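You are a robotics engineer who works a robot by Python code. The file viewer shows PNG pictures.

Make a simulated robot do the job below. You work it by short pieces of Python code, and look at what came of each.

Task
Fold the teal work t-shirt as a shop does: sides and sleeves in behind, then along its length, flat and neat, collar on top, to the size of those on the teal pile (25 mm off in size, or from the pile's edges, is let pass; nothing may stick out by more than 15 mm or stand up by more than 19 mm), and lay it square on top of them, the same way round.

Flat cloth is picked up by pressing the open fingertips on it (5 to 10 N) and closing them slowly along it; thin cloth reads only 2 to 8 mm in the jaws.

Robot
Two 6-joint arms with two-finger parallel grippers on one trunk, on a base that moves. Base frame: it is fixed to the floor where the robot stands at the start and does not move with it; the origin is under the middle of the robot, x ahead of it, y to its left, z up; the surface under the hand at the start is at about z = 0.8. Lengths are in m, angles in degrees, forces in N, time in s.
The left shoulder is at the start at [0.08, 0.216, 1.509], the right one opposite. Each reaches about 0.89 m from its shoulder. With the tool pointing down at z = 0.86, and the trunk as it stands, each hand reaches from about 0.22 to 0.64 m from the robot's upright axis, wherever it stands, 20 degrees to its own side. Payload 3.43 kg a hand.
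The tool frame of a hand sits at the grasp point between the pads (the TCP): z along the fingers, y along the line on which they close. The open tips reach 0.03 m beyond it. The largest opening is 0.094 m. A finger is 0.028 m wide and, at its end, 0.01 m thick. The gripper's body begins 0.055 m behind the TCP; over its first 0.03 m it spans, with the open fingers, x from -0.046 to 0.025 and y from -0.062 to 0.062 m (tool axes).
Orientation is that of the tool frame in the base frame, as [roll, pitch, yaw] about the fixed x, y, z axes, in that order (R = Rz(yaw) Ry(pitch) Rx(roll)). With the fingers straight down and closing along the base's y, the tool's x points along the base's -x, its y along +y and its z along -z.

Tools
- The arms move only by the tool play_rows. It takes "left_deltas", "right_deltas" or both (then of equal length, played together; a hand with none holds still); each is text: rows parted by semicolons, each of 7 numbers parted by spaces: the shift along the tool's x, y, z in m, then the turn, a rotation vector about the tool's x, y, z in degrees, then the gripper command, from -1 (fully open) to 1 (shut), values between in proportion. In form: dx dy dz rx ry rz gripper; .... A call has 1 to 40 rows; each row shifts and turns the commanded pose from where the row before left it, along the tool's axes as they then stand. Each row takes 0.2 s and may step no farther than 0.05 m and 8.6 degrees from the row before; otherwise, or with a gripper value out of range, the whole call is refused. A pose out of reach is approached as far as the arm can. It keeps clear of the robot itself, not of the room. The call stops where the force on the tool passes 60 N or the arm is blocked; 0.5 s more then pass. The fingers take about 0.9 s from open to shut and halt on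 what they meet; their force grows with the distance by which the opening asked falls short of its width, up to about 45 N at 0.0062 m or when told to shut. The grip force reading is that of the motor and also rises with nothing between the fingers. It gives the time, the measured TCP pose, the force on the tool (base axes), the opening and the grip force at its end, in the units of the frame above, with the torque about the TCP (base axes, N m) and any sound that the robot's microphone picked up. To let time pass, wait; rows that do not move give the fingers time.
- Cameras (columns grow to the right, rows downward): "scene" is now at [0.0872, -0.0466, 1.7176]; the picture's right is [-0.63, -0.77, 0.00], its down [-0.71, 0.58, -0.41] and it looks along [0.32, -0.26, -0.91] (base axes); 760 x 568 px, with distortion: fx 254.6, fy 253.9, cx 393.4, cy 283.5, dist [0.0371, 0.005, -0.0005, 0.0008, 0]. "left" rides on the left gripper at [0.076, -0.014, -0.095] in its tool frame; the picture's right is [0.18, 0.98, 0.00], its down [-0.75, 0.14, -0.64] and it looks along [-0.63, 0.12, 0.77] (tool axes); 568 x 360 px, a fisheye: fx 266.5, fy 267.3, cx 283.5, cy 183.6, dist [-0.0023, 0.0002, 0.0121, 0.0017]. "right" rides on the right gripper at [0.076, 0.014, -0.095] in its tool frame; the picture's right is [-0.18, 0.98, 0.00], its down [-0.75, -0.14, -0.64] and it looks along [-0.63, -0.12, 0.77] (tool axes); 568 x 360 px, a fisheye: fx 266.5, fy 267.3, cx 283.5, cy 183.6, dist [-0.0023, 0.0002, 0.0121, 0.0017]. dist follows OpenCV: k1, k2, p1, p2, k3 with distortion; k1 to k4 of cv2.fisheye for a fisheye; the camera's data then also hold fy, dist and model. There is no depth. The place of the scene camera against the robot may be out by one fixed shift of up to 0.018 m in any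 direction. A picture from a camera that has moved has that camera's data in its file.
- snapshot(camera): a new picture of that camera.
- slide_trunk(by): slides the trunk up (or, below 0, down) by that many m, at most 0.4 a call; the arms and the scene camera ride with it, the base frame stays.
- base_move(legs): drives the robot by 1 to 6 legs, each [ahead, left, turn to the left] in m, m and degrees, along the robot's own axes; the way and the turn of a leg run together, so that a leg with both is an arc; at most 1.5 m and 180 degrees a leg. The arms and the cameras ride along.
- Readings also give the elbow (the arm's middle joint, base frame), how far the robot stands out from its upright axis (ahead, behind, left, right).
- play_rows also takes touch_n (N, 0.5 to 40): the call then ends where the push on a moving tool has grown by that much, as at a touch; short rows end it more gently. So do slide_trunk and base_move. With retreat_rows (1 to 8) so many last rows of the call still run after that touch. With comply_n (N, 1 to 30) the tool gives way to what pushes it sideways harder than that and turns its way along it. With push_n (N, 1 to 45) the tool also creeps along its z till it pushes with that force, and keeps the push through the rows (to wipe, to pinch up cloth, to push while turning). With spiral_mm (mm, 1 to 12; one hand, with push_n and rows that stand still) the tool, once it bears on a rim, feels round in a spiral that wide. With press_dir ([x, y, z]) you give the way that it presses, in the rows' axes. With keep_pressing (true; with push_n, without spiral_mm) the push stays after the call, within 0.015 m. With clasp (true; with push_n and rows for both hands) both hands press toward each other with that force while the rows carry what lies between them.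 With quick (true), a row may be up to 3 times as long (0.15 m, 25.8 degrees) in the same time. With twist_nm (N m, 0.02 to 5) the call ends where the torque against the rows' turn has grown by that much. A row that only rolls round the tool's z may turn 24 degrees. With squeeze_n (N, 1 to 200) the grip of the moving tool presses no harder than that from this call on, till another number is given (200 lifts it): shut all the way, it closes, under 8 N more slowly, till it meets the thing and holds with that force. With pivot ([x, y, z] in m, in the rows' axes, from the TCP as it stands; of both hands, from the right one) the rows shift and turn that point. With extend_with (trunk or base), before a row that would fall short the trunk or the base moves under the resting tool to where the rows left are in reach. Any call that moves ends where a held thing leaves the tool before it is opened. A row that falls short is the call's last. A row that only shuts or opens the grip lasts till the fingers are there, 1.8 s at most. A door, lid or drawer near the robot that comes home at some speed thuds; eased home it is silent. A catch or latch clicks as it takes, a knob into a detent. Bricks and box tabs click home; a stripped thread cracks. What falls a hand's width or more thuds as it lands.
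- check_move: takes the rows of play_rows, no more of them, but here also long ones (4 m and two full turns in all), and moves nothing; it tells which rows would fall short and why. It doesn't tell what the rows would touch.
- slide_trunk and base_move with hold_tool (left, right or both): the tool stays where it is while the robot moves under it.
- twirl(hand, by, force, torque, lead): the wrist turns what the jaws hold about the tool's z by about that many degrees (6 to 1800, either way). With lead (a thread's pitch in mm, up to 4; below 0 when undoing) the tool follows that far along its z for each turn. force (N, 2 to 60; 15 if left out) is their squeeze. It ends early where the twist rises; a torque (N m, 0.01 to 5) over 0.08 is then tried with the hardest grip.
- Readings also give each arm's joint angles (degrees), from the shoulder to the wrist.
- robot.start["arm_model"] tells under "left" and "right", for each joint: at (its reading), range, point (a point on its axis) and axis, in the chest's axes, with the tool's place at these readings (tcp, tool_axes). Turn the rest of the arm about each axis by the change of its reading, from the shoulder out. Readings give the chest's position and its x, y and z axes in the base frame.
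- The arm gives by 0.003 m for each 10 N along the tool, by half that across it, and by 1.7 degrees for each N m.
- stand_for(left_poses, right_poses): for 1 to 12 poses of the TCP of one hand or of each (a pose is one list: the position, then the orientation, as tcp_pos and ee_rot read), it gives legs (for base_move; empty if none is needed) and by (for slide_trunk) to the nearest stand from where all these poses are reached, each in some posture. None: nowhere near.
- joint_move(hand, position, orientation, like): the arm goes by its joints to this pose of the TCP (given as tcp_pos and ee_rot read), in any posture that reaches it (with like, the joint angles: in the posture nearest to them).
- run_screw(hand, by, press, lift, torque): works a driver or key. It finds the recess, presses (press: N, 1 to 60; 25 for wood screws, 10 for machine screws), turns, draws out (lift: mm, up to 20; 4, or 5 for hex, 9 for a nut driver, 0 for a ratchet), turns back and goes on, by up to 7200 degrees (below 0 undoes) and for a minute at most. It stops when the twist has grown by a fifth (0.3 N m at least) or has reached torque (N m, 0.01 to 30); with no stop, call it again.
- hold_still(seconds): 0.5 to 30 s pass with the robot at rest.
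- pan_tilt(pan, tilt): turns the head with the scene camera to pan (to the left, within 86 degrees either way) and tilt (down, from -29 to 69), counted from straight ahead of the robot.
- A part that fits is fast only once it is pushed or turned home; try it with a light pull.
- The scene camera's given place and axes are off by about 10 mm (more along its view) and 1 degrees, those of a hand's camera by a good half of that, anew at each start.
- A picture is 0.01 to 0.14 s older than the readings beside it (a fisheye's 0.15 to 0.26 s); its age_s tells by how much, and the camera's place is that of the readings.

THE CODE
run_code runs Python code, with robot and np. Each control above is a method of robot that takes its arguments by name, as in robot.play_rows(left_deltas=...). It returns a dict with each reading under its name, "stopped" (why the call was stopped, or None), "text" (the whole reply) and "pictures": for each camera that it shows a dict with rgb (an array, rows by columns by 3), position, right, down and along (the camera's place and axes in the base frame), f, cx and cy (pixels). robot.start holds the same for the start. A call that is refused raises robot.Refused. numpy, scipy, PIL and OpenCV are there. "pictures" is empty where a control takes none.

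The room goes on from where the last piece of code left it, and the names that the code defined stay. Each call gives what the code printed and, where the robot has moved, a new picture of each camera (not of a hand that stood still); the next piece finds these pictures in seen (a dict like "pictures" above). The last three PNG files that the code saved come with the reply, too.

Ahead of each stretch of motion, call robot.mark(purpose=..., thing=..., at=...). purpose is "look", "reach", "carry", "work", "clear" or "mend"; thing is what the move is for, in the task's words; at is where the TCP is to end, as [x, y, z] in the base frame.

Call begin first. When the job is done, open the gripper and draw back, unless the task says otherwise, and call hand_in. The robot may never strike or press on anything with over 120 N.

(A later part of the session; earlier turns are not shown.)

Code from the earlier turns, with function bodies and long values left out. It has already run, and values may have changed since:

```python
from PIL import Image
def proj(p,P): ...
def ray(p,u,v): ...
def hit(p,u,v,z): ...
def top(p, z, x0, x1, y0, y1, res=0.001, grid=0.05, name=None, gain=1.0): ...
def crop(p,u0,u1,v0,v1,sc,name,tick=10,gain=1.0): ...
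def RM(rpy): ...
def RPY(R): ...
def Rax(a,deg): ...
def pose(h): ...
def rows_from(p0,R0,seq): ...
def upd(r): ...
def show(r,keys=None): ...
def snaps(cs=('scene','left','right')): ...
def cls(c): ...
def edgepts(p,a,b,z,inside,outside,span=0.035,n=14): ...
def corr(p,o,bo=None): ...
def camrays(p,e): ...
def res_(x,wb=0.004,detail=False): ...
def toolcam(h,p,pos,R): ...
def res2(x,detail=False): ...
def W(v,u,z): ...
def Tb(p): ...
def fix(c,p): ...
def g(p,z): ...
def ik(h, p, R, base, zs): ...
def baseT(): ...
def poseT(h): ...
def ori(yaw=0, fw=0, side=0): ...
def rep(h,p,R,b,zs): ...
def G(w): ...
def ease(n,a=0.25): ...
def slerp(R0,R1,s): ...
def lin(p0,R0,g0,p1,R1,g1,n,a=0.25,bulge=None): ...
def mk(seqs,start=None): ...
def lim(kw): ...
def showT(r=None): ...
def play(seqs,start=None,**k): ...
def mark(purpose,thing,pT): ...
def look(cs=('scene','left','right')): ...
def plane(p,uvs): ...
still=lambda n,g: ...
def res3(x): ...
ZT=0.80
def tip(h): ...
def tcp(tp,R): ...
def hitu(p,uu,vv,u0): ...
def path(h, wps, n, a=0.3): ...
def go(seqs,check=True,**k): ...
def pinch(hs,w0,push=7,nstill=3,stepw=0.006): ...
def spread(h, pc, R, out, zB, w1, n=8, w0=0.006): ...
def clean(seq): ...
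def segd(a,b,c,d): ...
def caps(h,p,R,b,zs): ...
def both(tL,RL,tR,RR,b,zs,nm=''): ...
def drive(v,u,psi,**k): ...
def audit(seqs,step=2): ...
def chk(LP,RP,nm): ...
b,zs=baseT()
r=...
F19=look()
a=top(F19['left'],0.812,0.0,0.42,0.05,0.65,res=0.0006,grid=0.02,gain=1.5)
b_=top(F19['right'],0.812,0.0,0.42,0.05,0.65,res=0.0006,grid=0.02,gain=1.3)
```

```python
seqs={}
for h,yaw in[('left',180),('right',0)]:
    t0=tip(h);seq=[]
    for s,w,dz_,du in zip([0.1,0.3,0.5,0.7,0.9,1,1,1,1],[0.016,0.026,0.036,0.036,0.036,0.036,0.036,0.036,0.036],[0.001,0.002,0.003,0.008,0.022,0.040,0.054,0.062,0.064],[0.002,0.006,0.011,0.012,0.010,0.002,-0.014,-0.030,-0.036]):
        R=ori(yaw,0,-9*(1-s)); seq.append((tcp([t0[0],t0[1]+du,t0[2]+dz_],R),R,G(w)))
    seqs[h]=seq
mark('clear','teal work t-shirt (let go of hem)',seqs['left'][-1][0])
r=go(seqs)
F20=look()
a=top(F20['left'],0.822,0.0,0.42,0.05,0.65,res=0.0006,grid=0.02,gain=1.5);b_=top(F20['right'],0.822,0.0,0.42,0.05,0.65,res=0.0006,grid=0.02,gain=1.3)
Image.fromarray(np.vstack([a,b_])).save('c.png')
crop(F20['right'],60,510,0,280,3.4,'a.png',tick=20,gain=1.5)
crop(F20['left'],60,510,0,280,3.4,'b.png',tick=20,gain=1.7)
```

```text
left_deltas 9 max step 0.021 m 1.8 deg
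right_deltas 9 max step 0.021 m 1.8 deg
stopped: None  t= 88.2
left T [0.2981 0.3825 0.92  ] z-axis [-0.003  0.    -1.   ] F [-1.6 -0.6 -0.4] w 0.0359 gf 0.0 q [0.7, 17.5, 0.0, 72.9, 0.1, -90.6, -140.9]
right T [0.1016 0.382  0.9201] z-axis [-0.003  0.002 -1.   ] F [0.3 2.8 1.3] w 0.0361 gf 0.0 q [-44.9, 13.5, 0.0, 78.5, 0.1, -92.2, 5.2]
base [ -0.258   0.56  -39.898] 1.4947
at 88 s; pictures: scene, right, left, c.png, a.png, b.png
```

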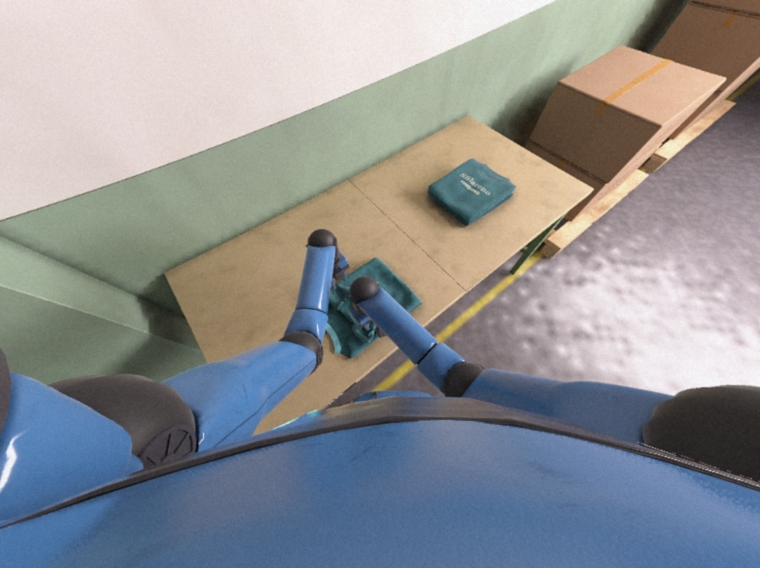

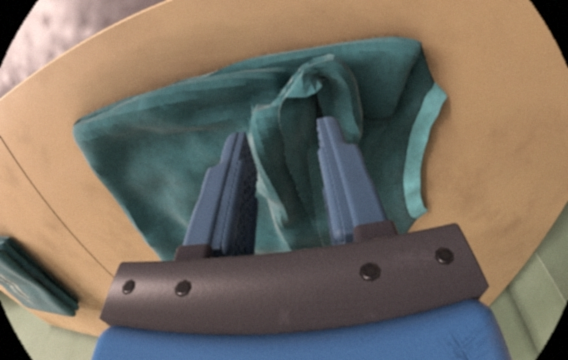

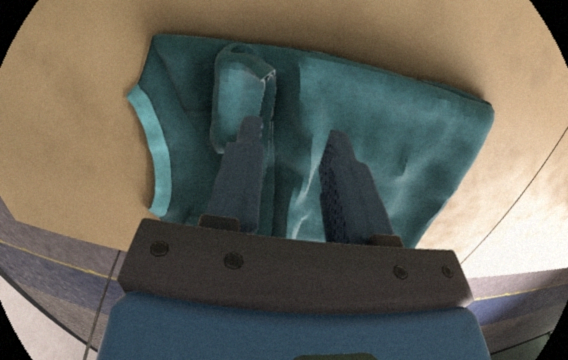

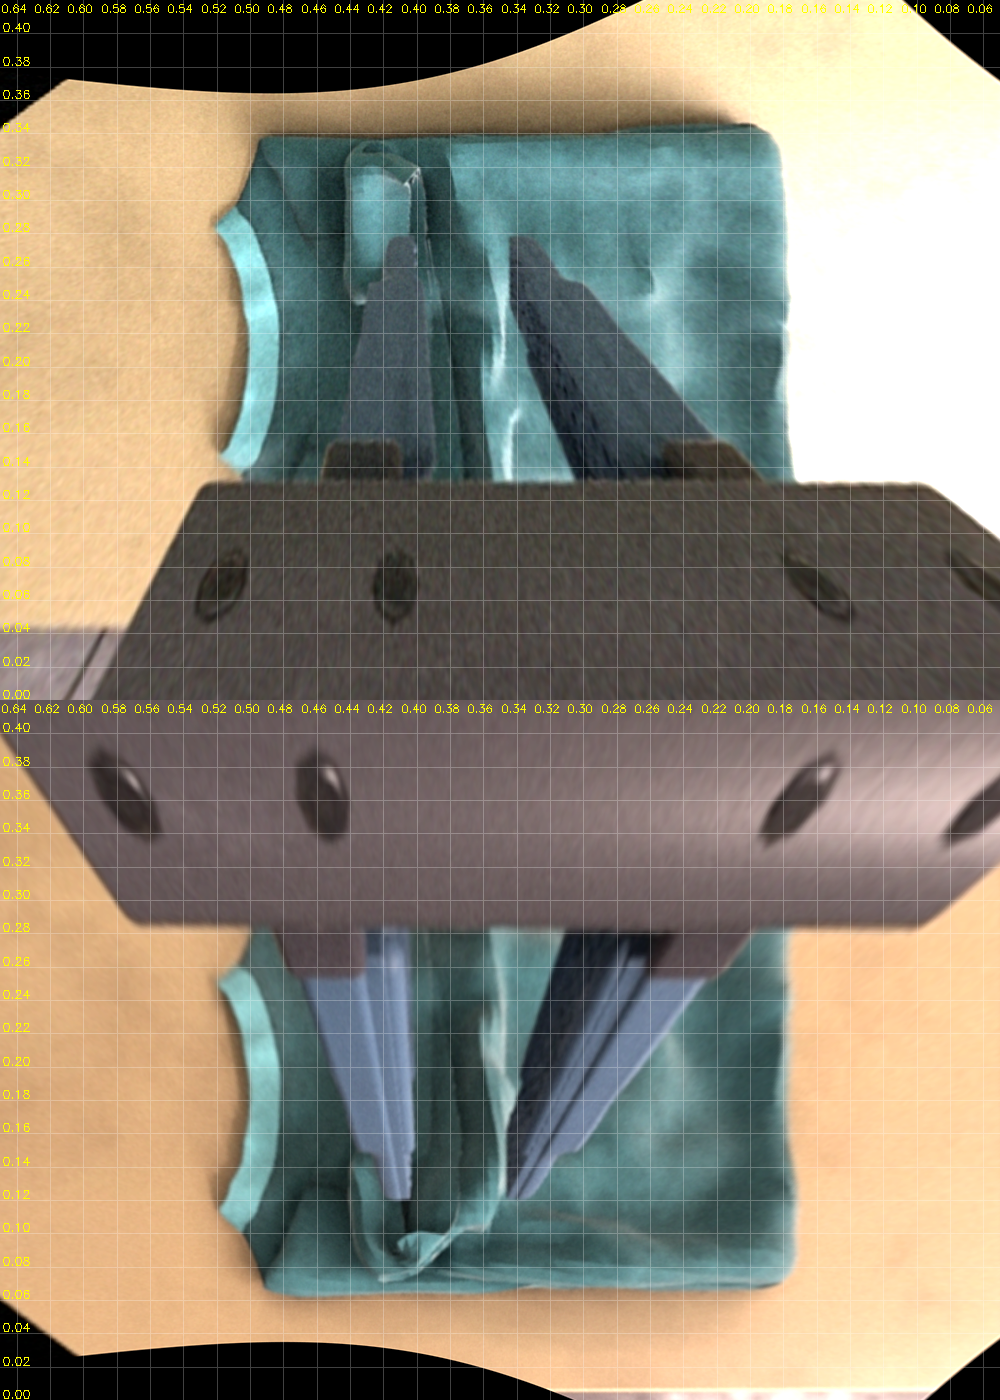

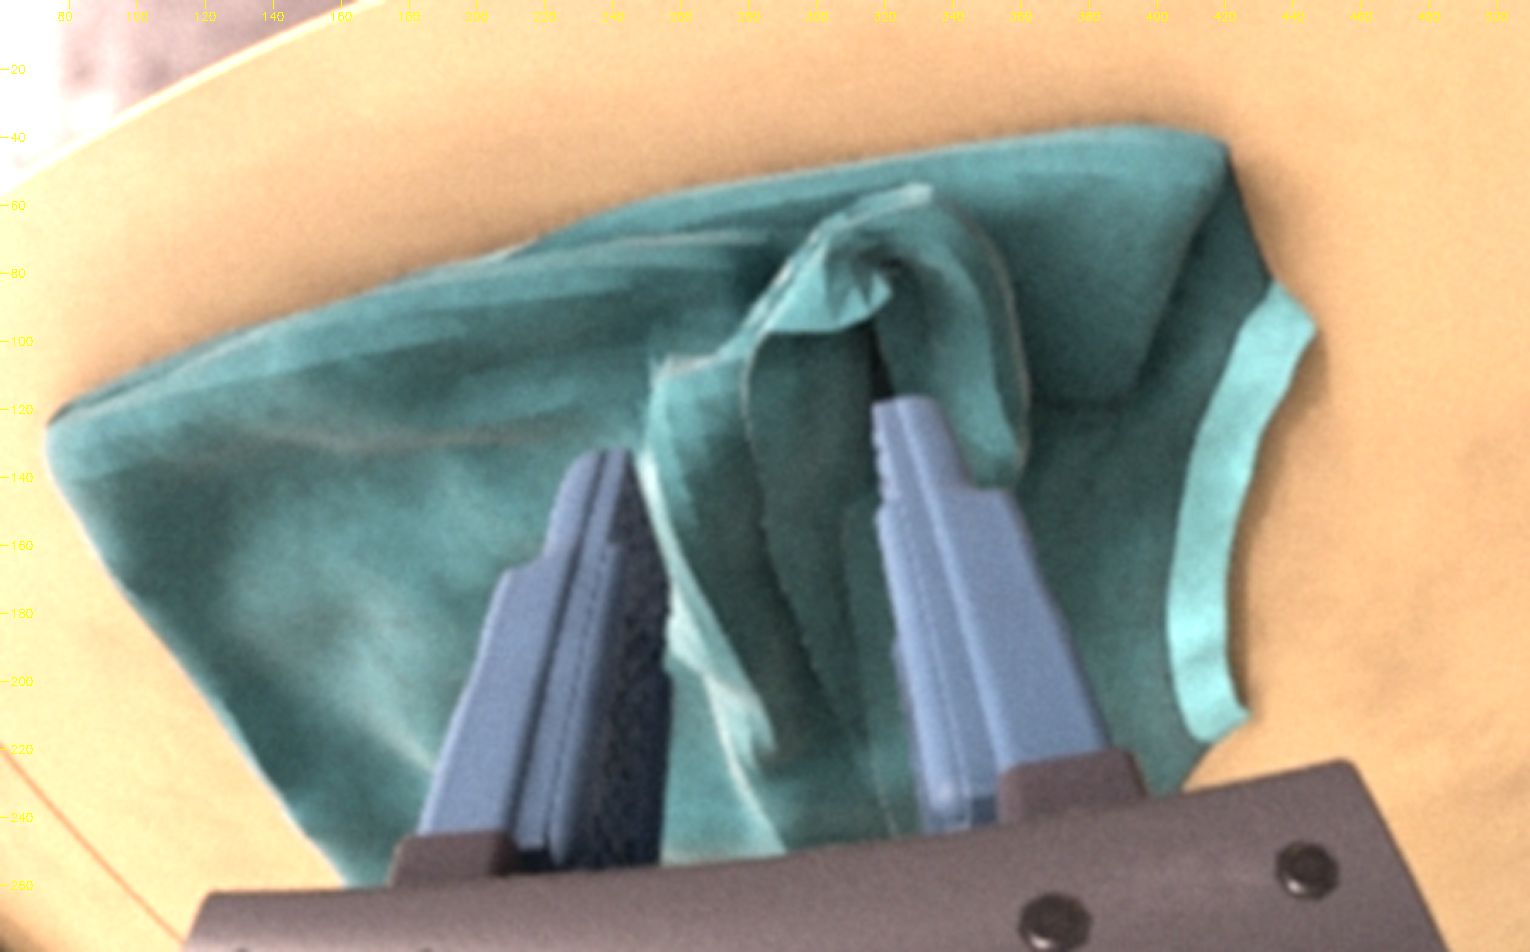

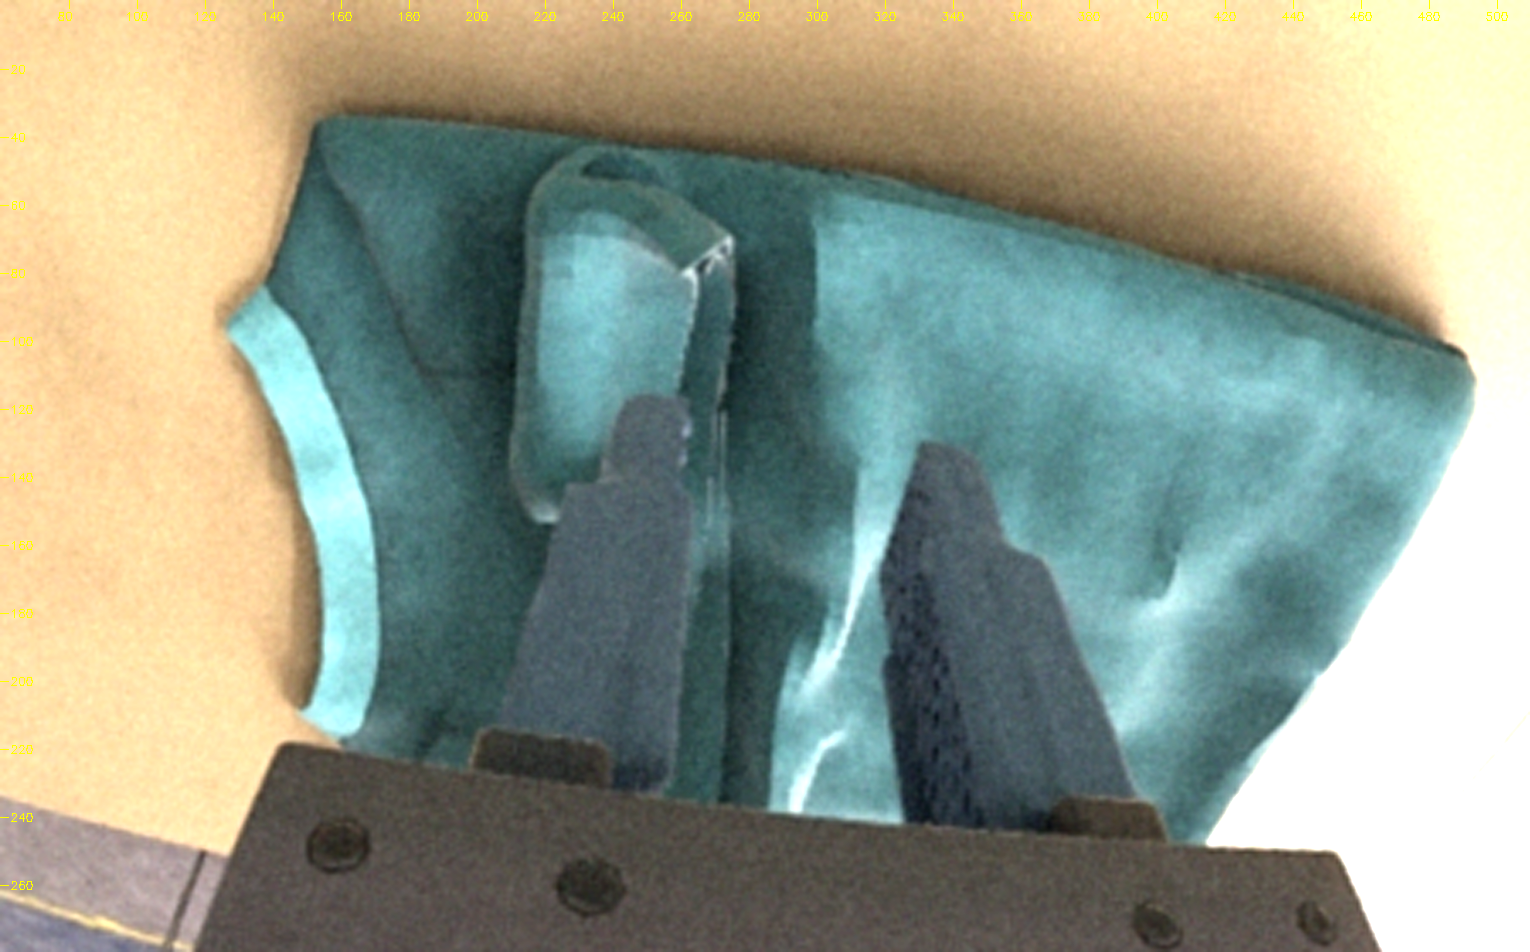

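```python
RL=ori(180,0,-2);RR=ori(0,0,-2)
o=np.array([0,1.]);pL=np.array([0.292,0.371]);pR=np.array([0.118,0.326])
sL=clean(path('left',[(np.r_[pL,0.862],RL,G(0.008)),(np.r_[pL,0.835],RL,G(0.006)),(np.r_[pL,0.8105],RL,G(0.006))],8))+spread('left',pL,RL,o,0.8105,0.093,n=9)
sR=clean(path('right',[(np.r_[pR+[0,0.006],0.868],RR,G(0.008)),(np.r_[pR,0.835],RR,G(0.006)),(np.r_[pR,0.8115],RR,G(0.006))],8))+spread('right',pR,RR,o,0.8115,0.093,n=9)
mark('work','teal work t-shirt (smooth the hem out)',sL[-1][0])
audit({'left':sL,'right':sR},6)
r=go({'left':sL,'right':sR})
F21=look()
a=top(F21['left'],0.822,0.0,0.42,0.05,0.65,res=0.0006,grid=0.02,gain=1.5);b_=top(F21['right'],0.822,0.0,0.42,0.05,0.65,res=0.0006,grid=0.02,gain=1.3)
Image.fromarray(np.vstack([a[:400],b_[300:]])).save('c.png')
crop(F21['right'],110,560,0,280,3.4,'a.png',tick=20,gain=1.5)
crop(F21['left'],30,480,0,280,3.4,'b.png',tick=20,gain=1.7)
```

```text
row 18     L[   4   15   61    2  -75 -145] 0.624 | R[-44  20  54   2 -74  -5] 0.640 | gap 0.065 fore-wr body 0.061
row 12     L[   2   19   56    2  -74 -142] 0.635 | R[-41  20  55   2 -75  -2] 0.638 | gap 0.070 fore-wr body 0.069
row 6      L[   0   20   58    2  -76 -140] 0.632 | R[-39  18  61   2 -79   1] 0.623 | gap 0.071 fore-wr body 0.071
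left_deltas 18 max step 0.013 m 0.9 deg
right_deltas 18 max step 0.020 m 0.7 deg
stopped: None  t= 92.3
left T [0.2925 0.4156 0.8411] z-axis [ 0.003 -0.037 -0.999] F [-0.4 -0.9  3.4] w 0.0925 gf 0.1 q [4.4, 15.3, 0.0, 61.3, 1.7, -75.4, -145.0]
right T [0.1186 0.3709 0.8418] z-axis [ 0.005 -0.033 -0.999] F [ 1.2 -1.6  5.2] w 0.0929 gf 0.0 q [-44.2, 20.0, 0.0, 54.6, -2.0, -74.4, 4.9]
base [ -0.259   0.56  -39.902] 1.4948
at 94 s; pictures: scene, right, left, c.png, a.png, b.png
```

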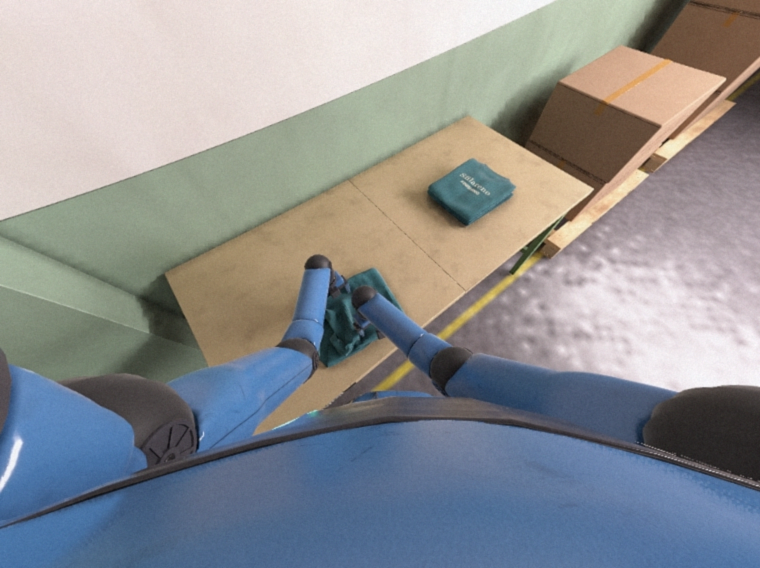

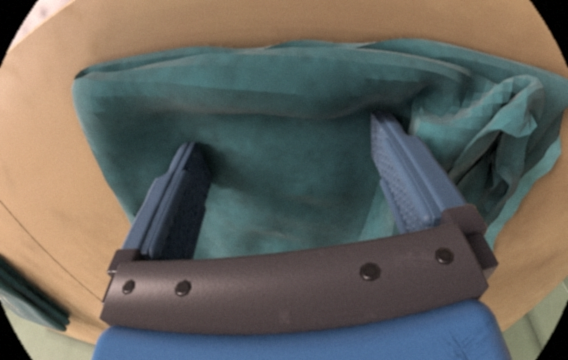

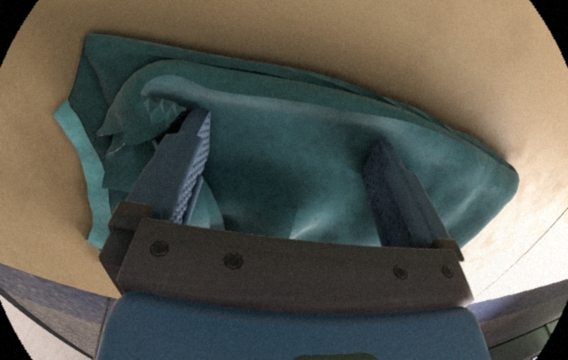

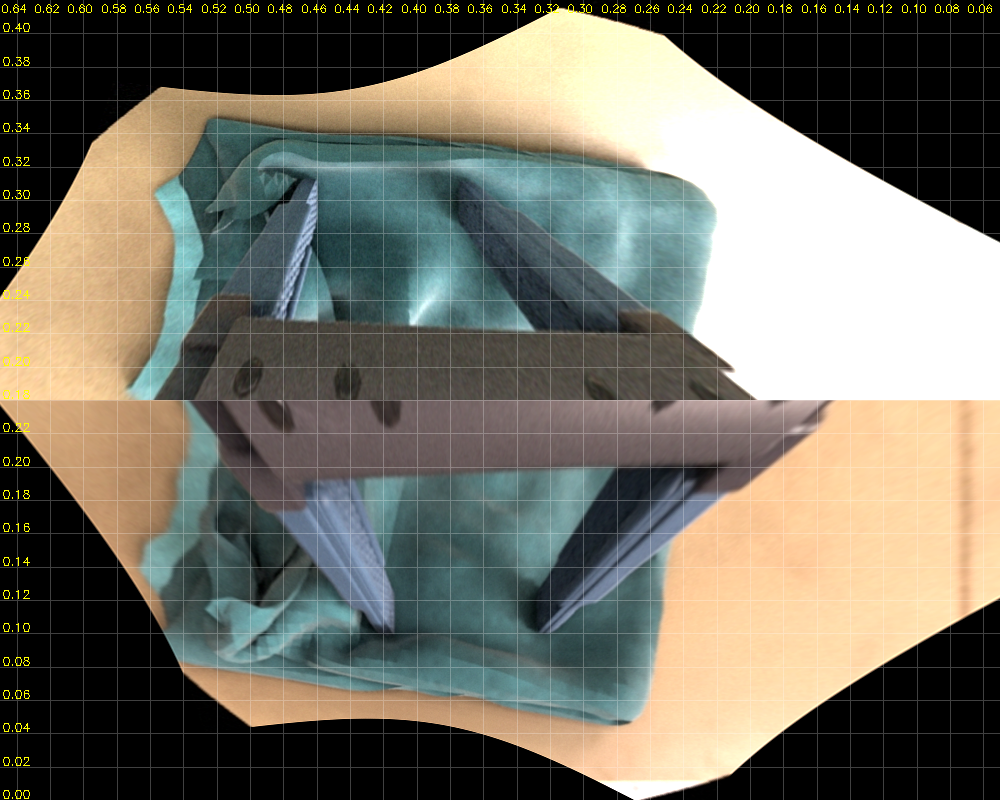

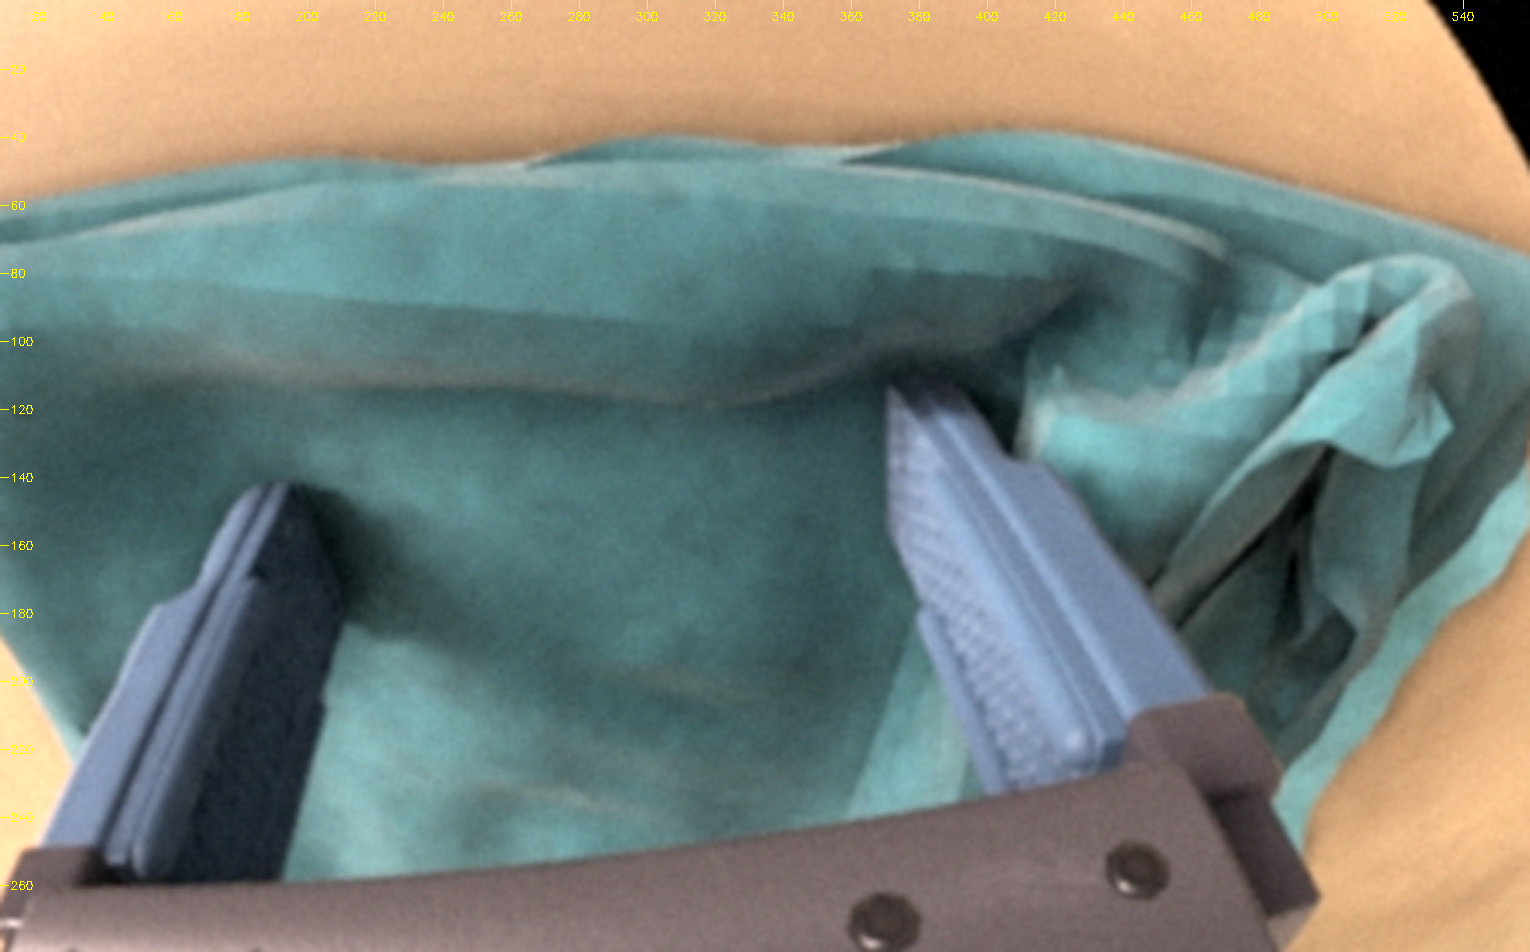

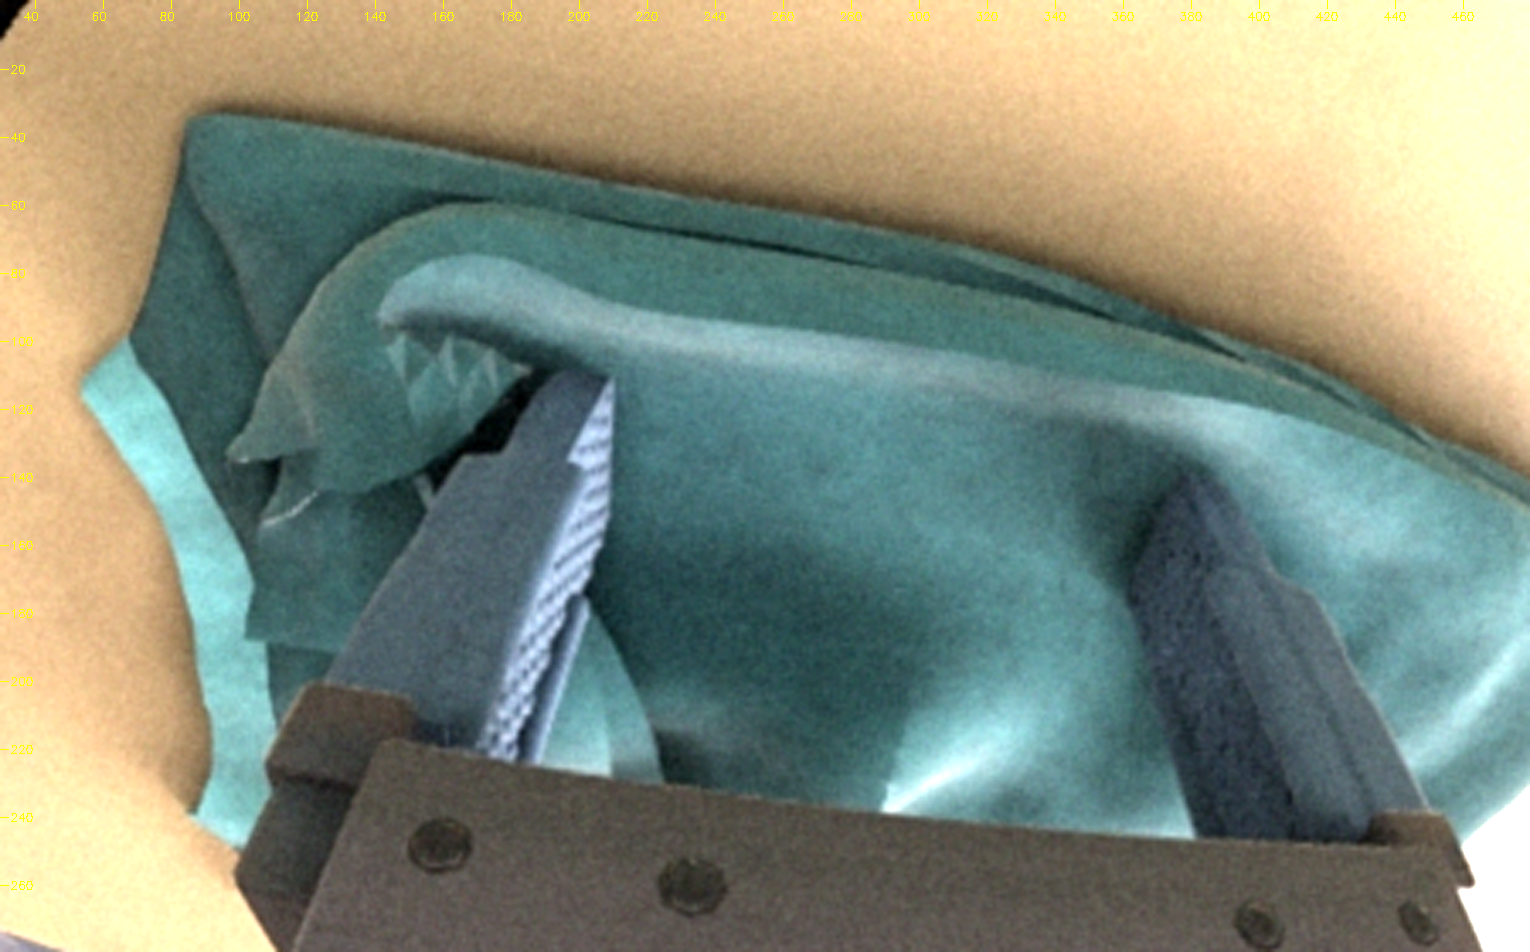

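```python
seqs={}
for h,yaw,du in[('left',180,0.02),('right',0,0.05)]:
    t0=tip(h)
    seqs[h]=path(h,[(t0+[0,0,0.04],ori(yaw),-1),(t0+[0,du,0.105],ori(yaw),-1)],7)
mark('mend','teal work t-shirt (hem)',seqs['left'][-1][0])
r=go(seqs)
F22=look()
a=top(F22['left'],0.815,0.0,0.42,0.1,0.7,res=0.0005,grid=0.02,gain=1.5);b_=top(F22['right'],0.815,0.0,0.42,0.1,0.7,res=0.0005,grid=0.02,gain=1.3)
Image.fromarray(np.vstack([a[:640],b_[200:]])).save('c.png')
crop(F22['right'],110,560,0,280,3.4,'a.png',tick=20,gain=1.5)
crop(F22['left'],30,480,0,280,3.4,'b.png',tick=20,gain=1.7)
```

```text
left_deltas 7 max step 0.020 m 0.9 deg
right_deltas 7 max step 0.023 m 1.0 deg
stopped: None  t= 96.9
left T [0.2921 0.4348 0.9443] z-axis [-0.002  0.    -1.   ] F [ 0.1 -1.2 -0.6] w 0.0927 gf 0.0 q [5.6, 11.0, 0.0, 86.3, 0.0, -97.3, -145.8]
right T [0.1194 0.4204 0.9455] z-axis [-0.007 -0.003 -1.   ] F [ 1.3  0.7 -0.1] w 0.0932 gf 0.1 q [-49.5, 17.3, 0.0, 77.7, -0.2, -95.4, 9.7]
base [ -0.258   0.56  -39.902] 1.4947
at 97 s; pictures: scene, right, left, c.png, a.png, b.png
```

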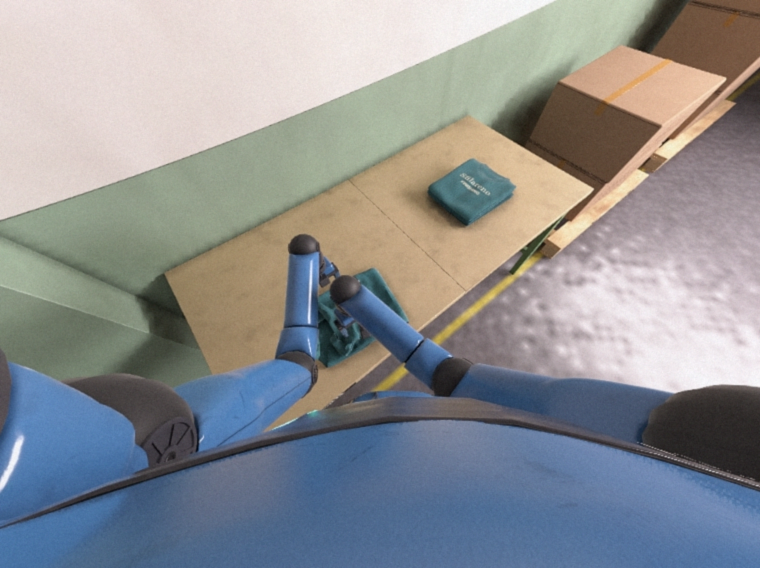

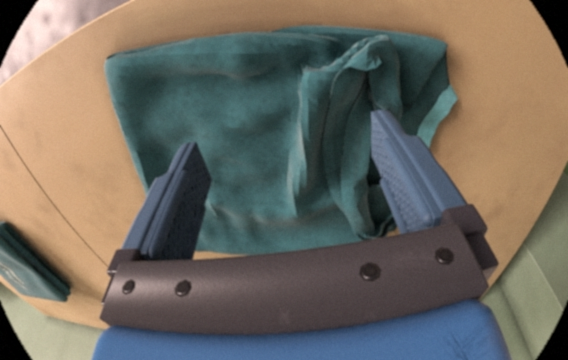

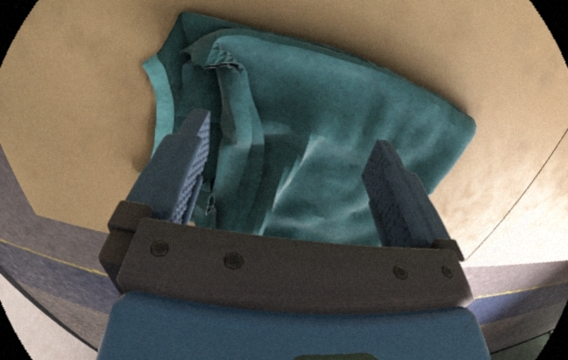

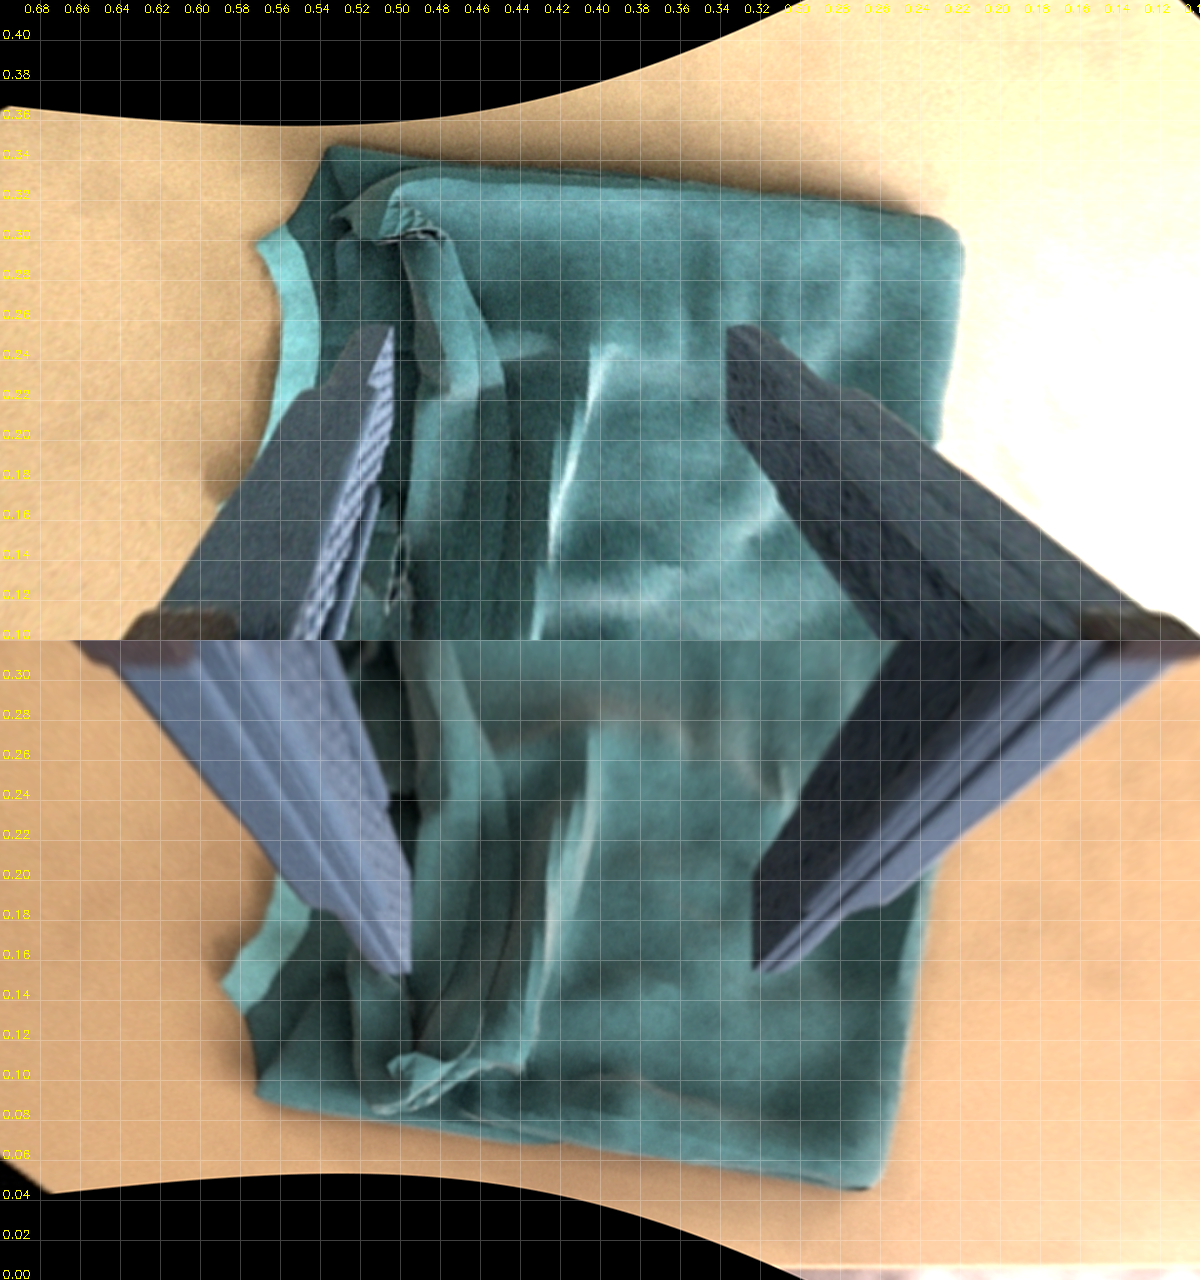

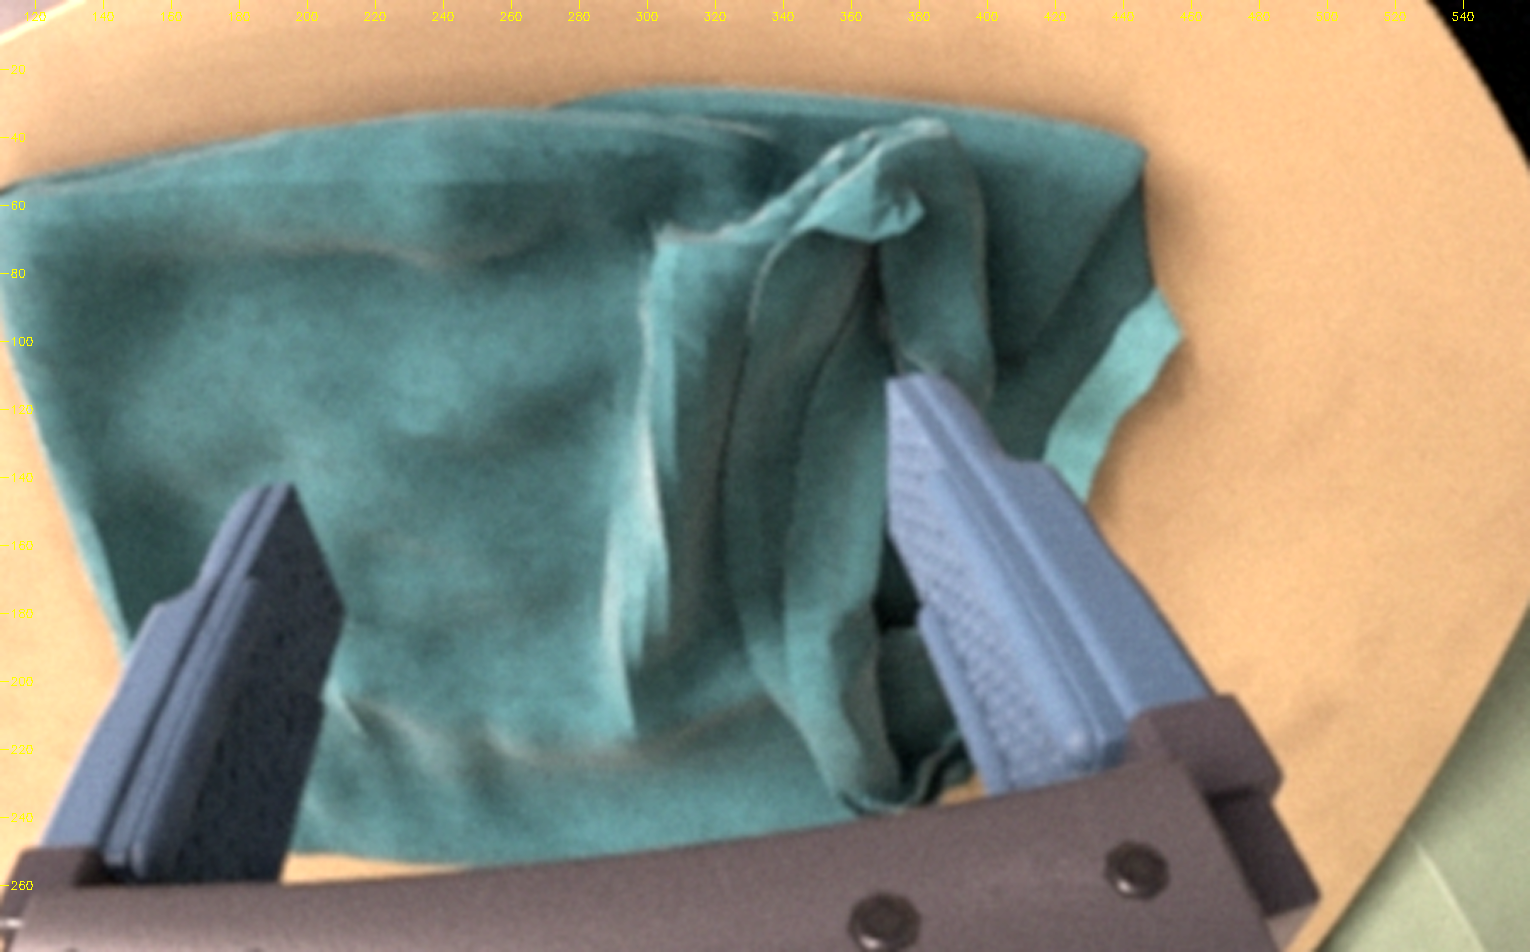

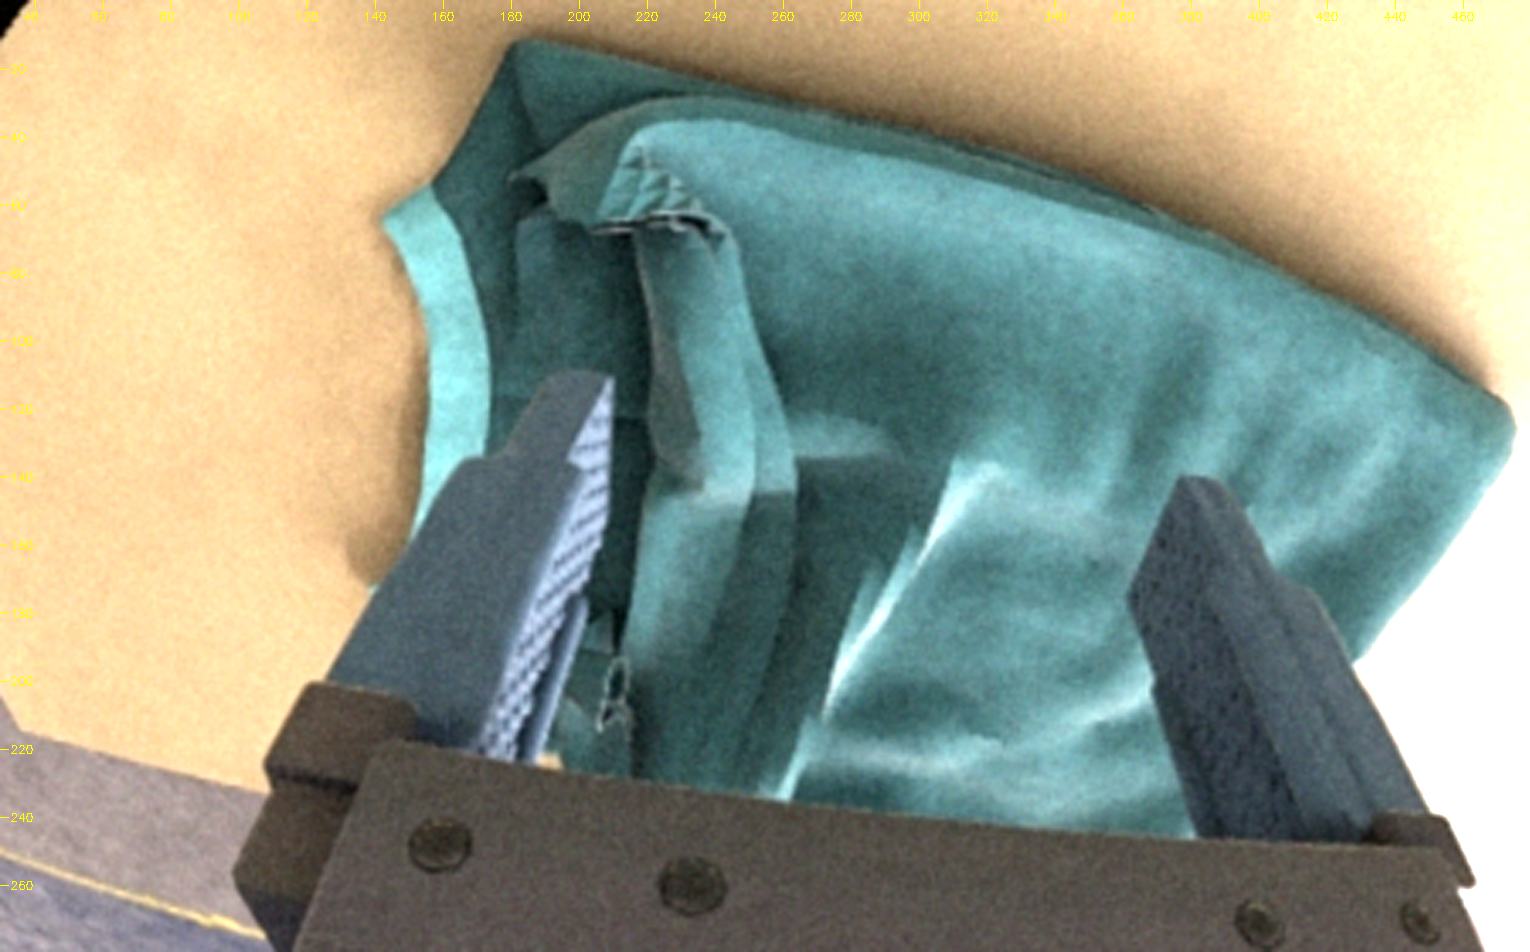

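```python
C0=np.array([0.199,0.397]);a0=82.5
def pk(C,ang,s,t):
    a=np.array([np.cos(np.radians(ang)),np.sin(np.radians(ang))]);n=np.array([a[1],-a[0]])
    return C+s*a+t*n
zP={'left':0.8112,'right':0.8118};yaw0={'left':180-7.5,'right':-7.5};side={'left':0.085,'right':-0.085}
seqs={}
for h in['left','right']:
    p=pk(C0,a0,-0.02,side[h]);R=ori(yaw0[h])
    seqs[h]=path(h,[(np.r_[p,0.85],R,G(0.08)),(np.r_[p,zP[h]],R,G(0.08))],8)
    for s in ease(20,0.25):
        ph=97.5*s
        C=np.array([np.interp(ph,[0,45,70,85,97.5],[0.199,0.19,0.170,0.138,0.102]),0.397-0.067*s])
        R=ori(yaw0[h]+ph); seqs[h].append((tcp(np.r_[pk(C,a0+ph,-0.02,side[h]),zP[h]],R),R,G(0.08)))
audit(seqs,4)
mark('work','teal work t-shirt (slide its open end over the table edge)',seqs['left'][-1][0])
r=go(seqs)
if r is not None:
    F23=look()
    a=top(F23['left'],0.815,-0.15,0.35,0.1,0.6,res=0.0006,grid=0.02,gain=1.5);b_=top(F23['right'],0.815,-0.15,0.35,0.1,0.6,res=0.0006,grid=0.02,gain=1.3)
    Image.fromarray(np.hstack([a,b_])).save('c.png')
```

```text
row 28     L[-15  -5  86   0 -81 -35] 0.549 | R[-28  23  50   0 -73 102] 0.648 | gap 0.066 wr-wr body 0.069
row 24     L[ -7   1  80   0 -81 -56] 0.569 | R[-29  27  43   0 -70  88] 0.659 | gap 0.066 wr-wr body 0.081
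row 20     L[ -1  10  69   0 -79 -86] 0.602 | R[-32  27  44   0 -71  61] 0.659 | gap 0.066 wr-wr body 0.109
row 16     L[   0   16   61    0  -76 -111] 0.625 | R[-36  22  52   0 -73  33] 0.645 | gap 0.066 wr-wr body 0.086
row 12     L[  -1   20   55    0  -75 -133] 0.638 | R[-42  19  56   0 -75   4] 0.635 | gap 0.052 fore-wr body 0.064
row 8      L[  -2   21   53    0  -74 -145] 0.642 | R[-46  19  56   0 -75 -13] 0.635 | gap 0.032 fore-wr body 0.055
row 4      L[  -2   17   71    0  -88 -144] 0.597 | R[-46  16  71   0 -87 -12] 0.598 | gap 0.024 fore-wr body 0.050
left_deltas 28 max step 0.024 m 5.9 deg
right_deltas 28 max step 0.018 m 5.9 deg
stopped: None  t= 103.0
left T [0.1225 0.4154 0.842 ] z-axis [ 0.005  0.    -1.   ] F [ 0.1 -0.1  3.3] w 0.0798 gf 0.1 q [-15.2, -4.7, 0.0, 86.2, -0.2, -81.4, -34.5]
right T [0.1234 0.2449 0.8428] z-axis [ 0.  0. -1.] F [1.2 0.4 3.3] w 0.08 gf 0.0 q [-27.7, 23.2, 0.0, 49.8, 0.0, -73.0, -102.3]
base [ -0.259   0.561 -39.902] 1.4948
at 104 s; pictures: scene, right, left, c.png
```

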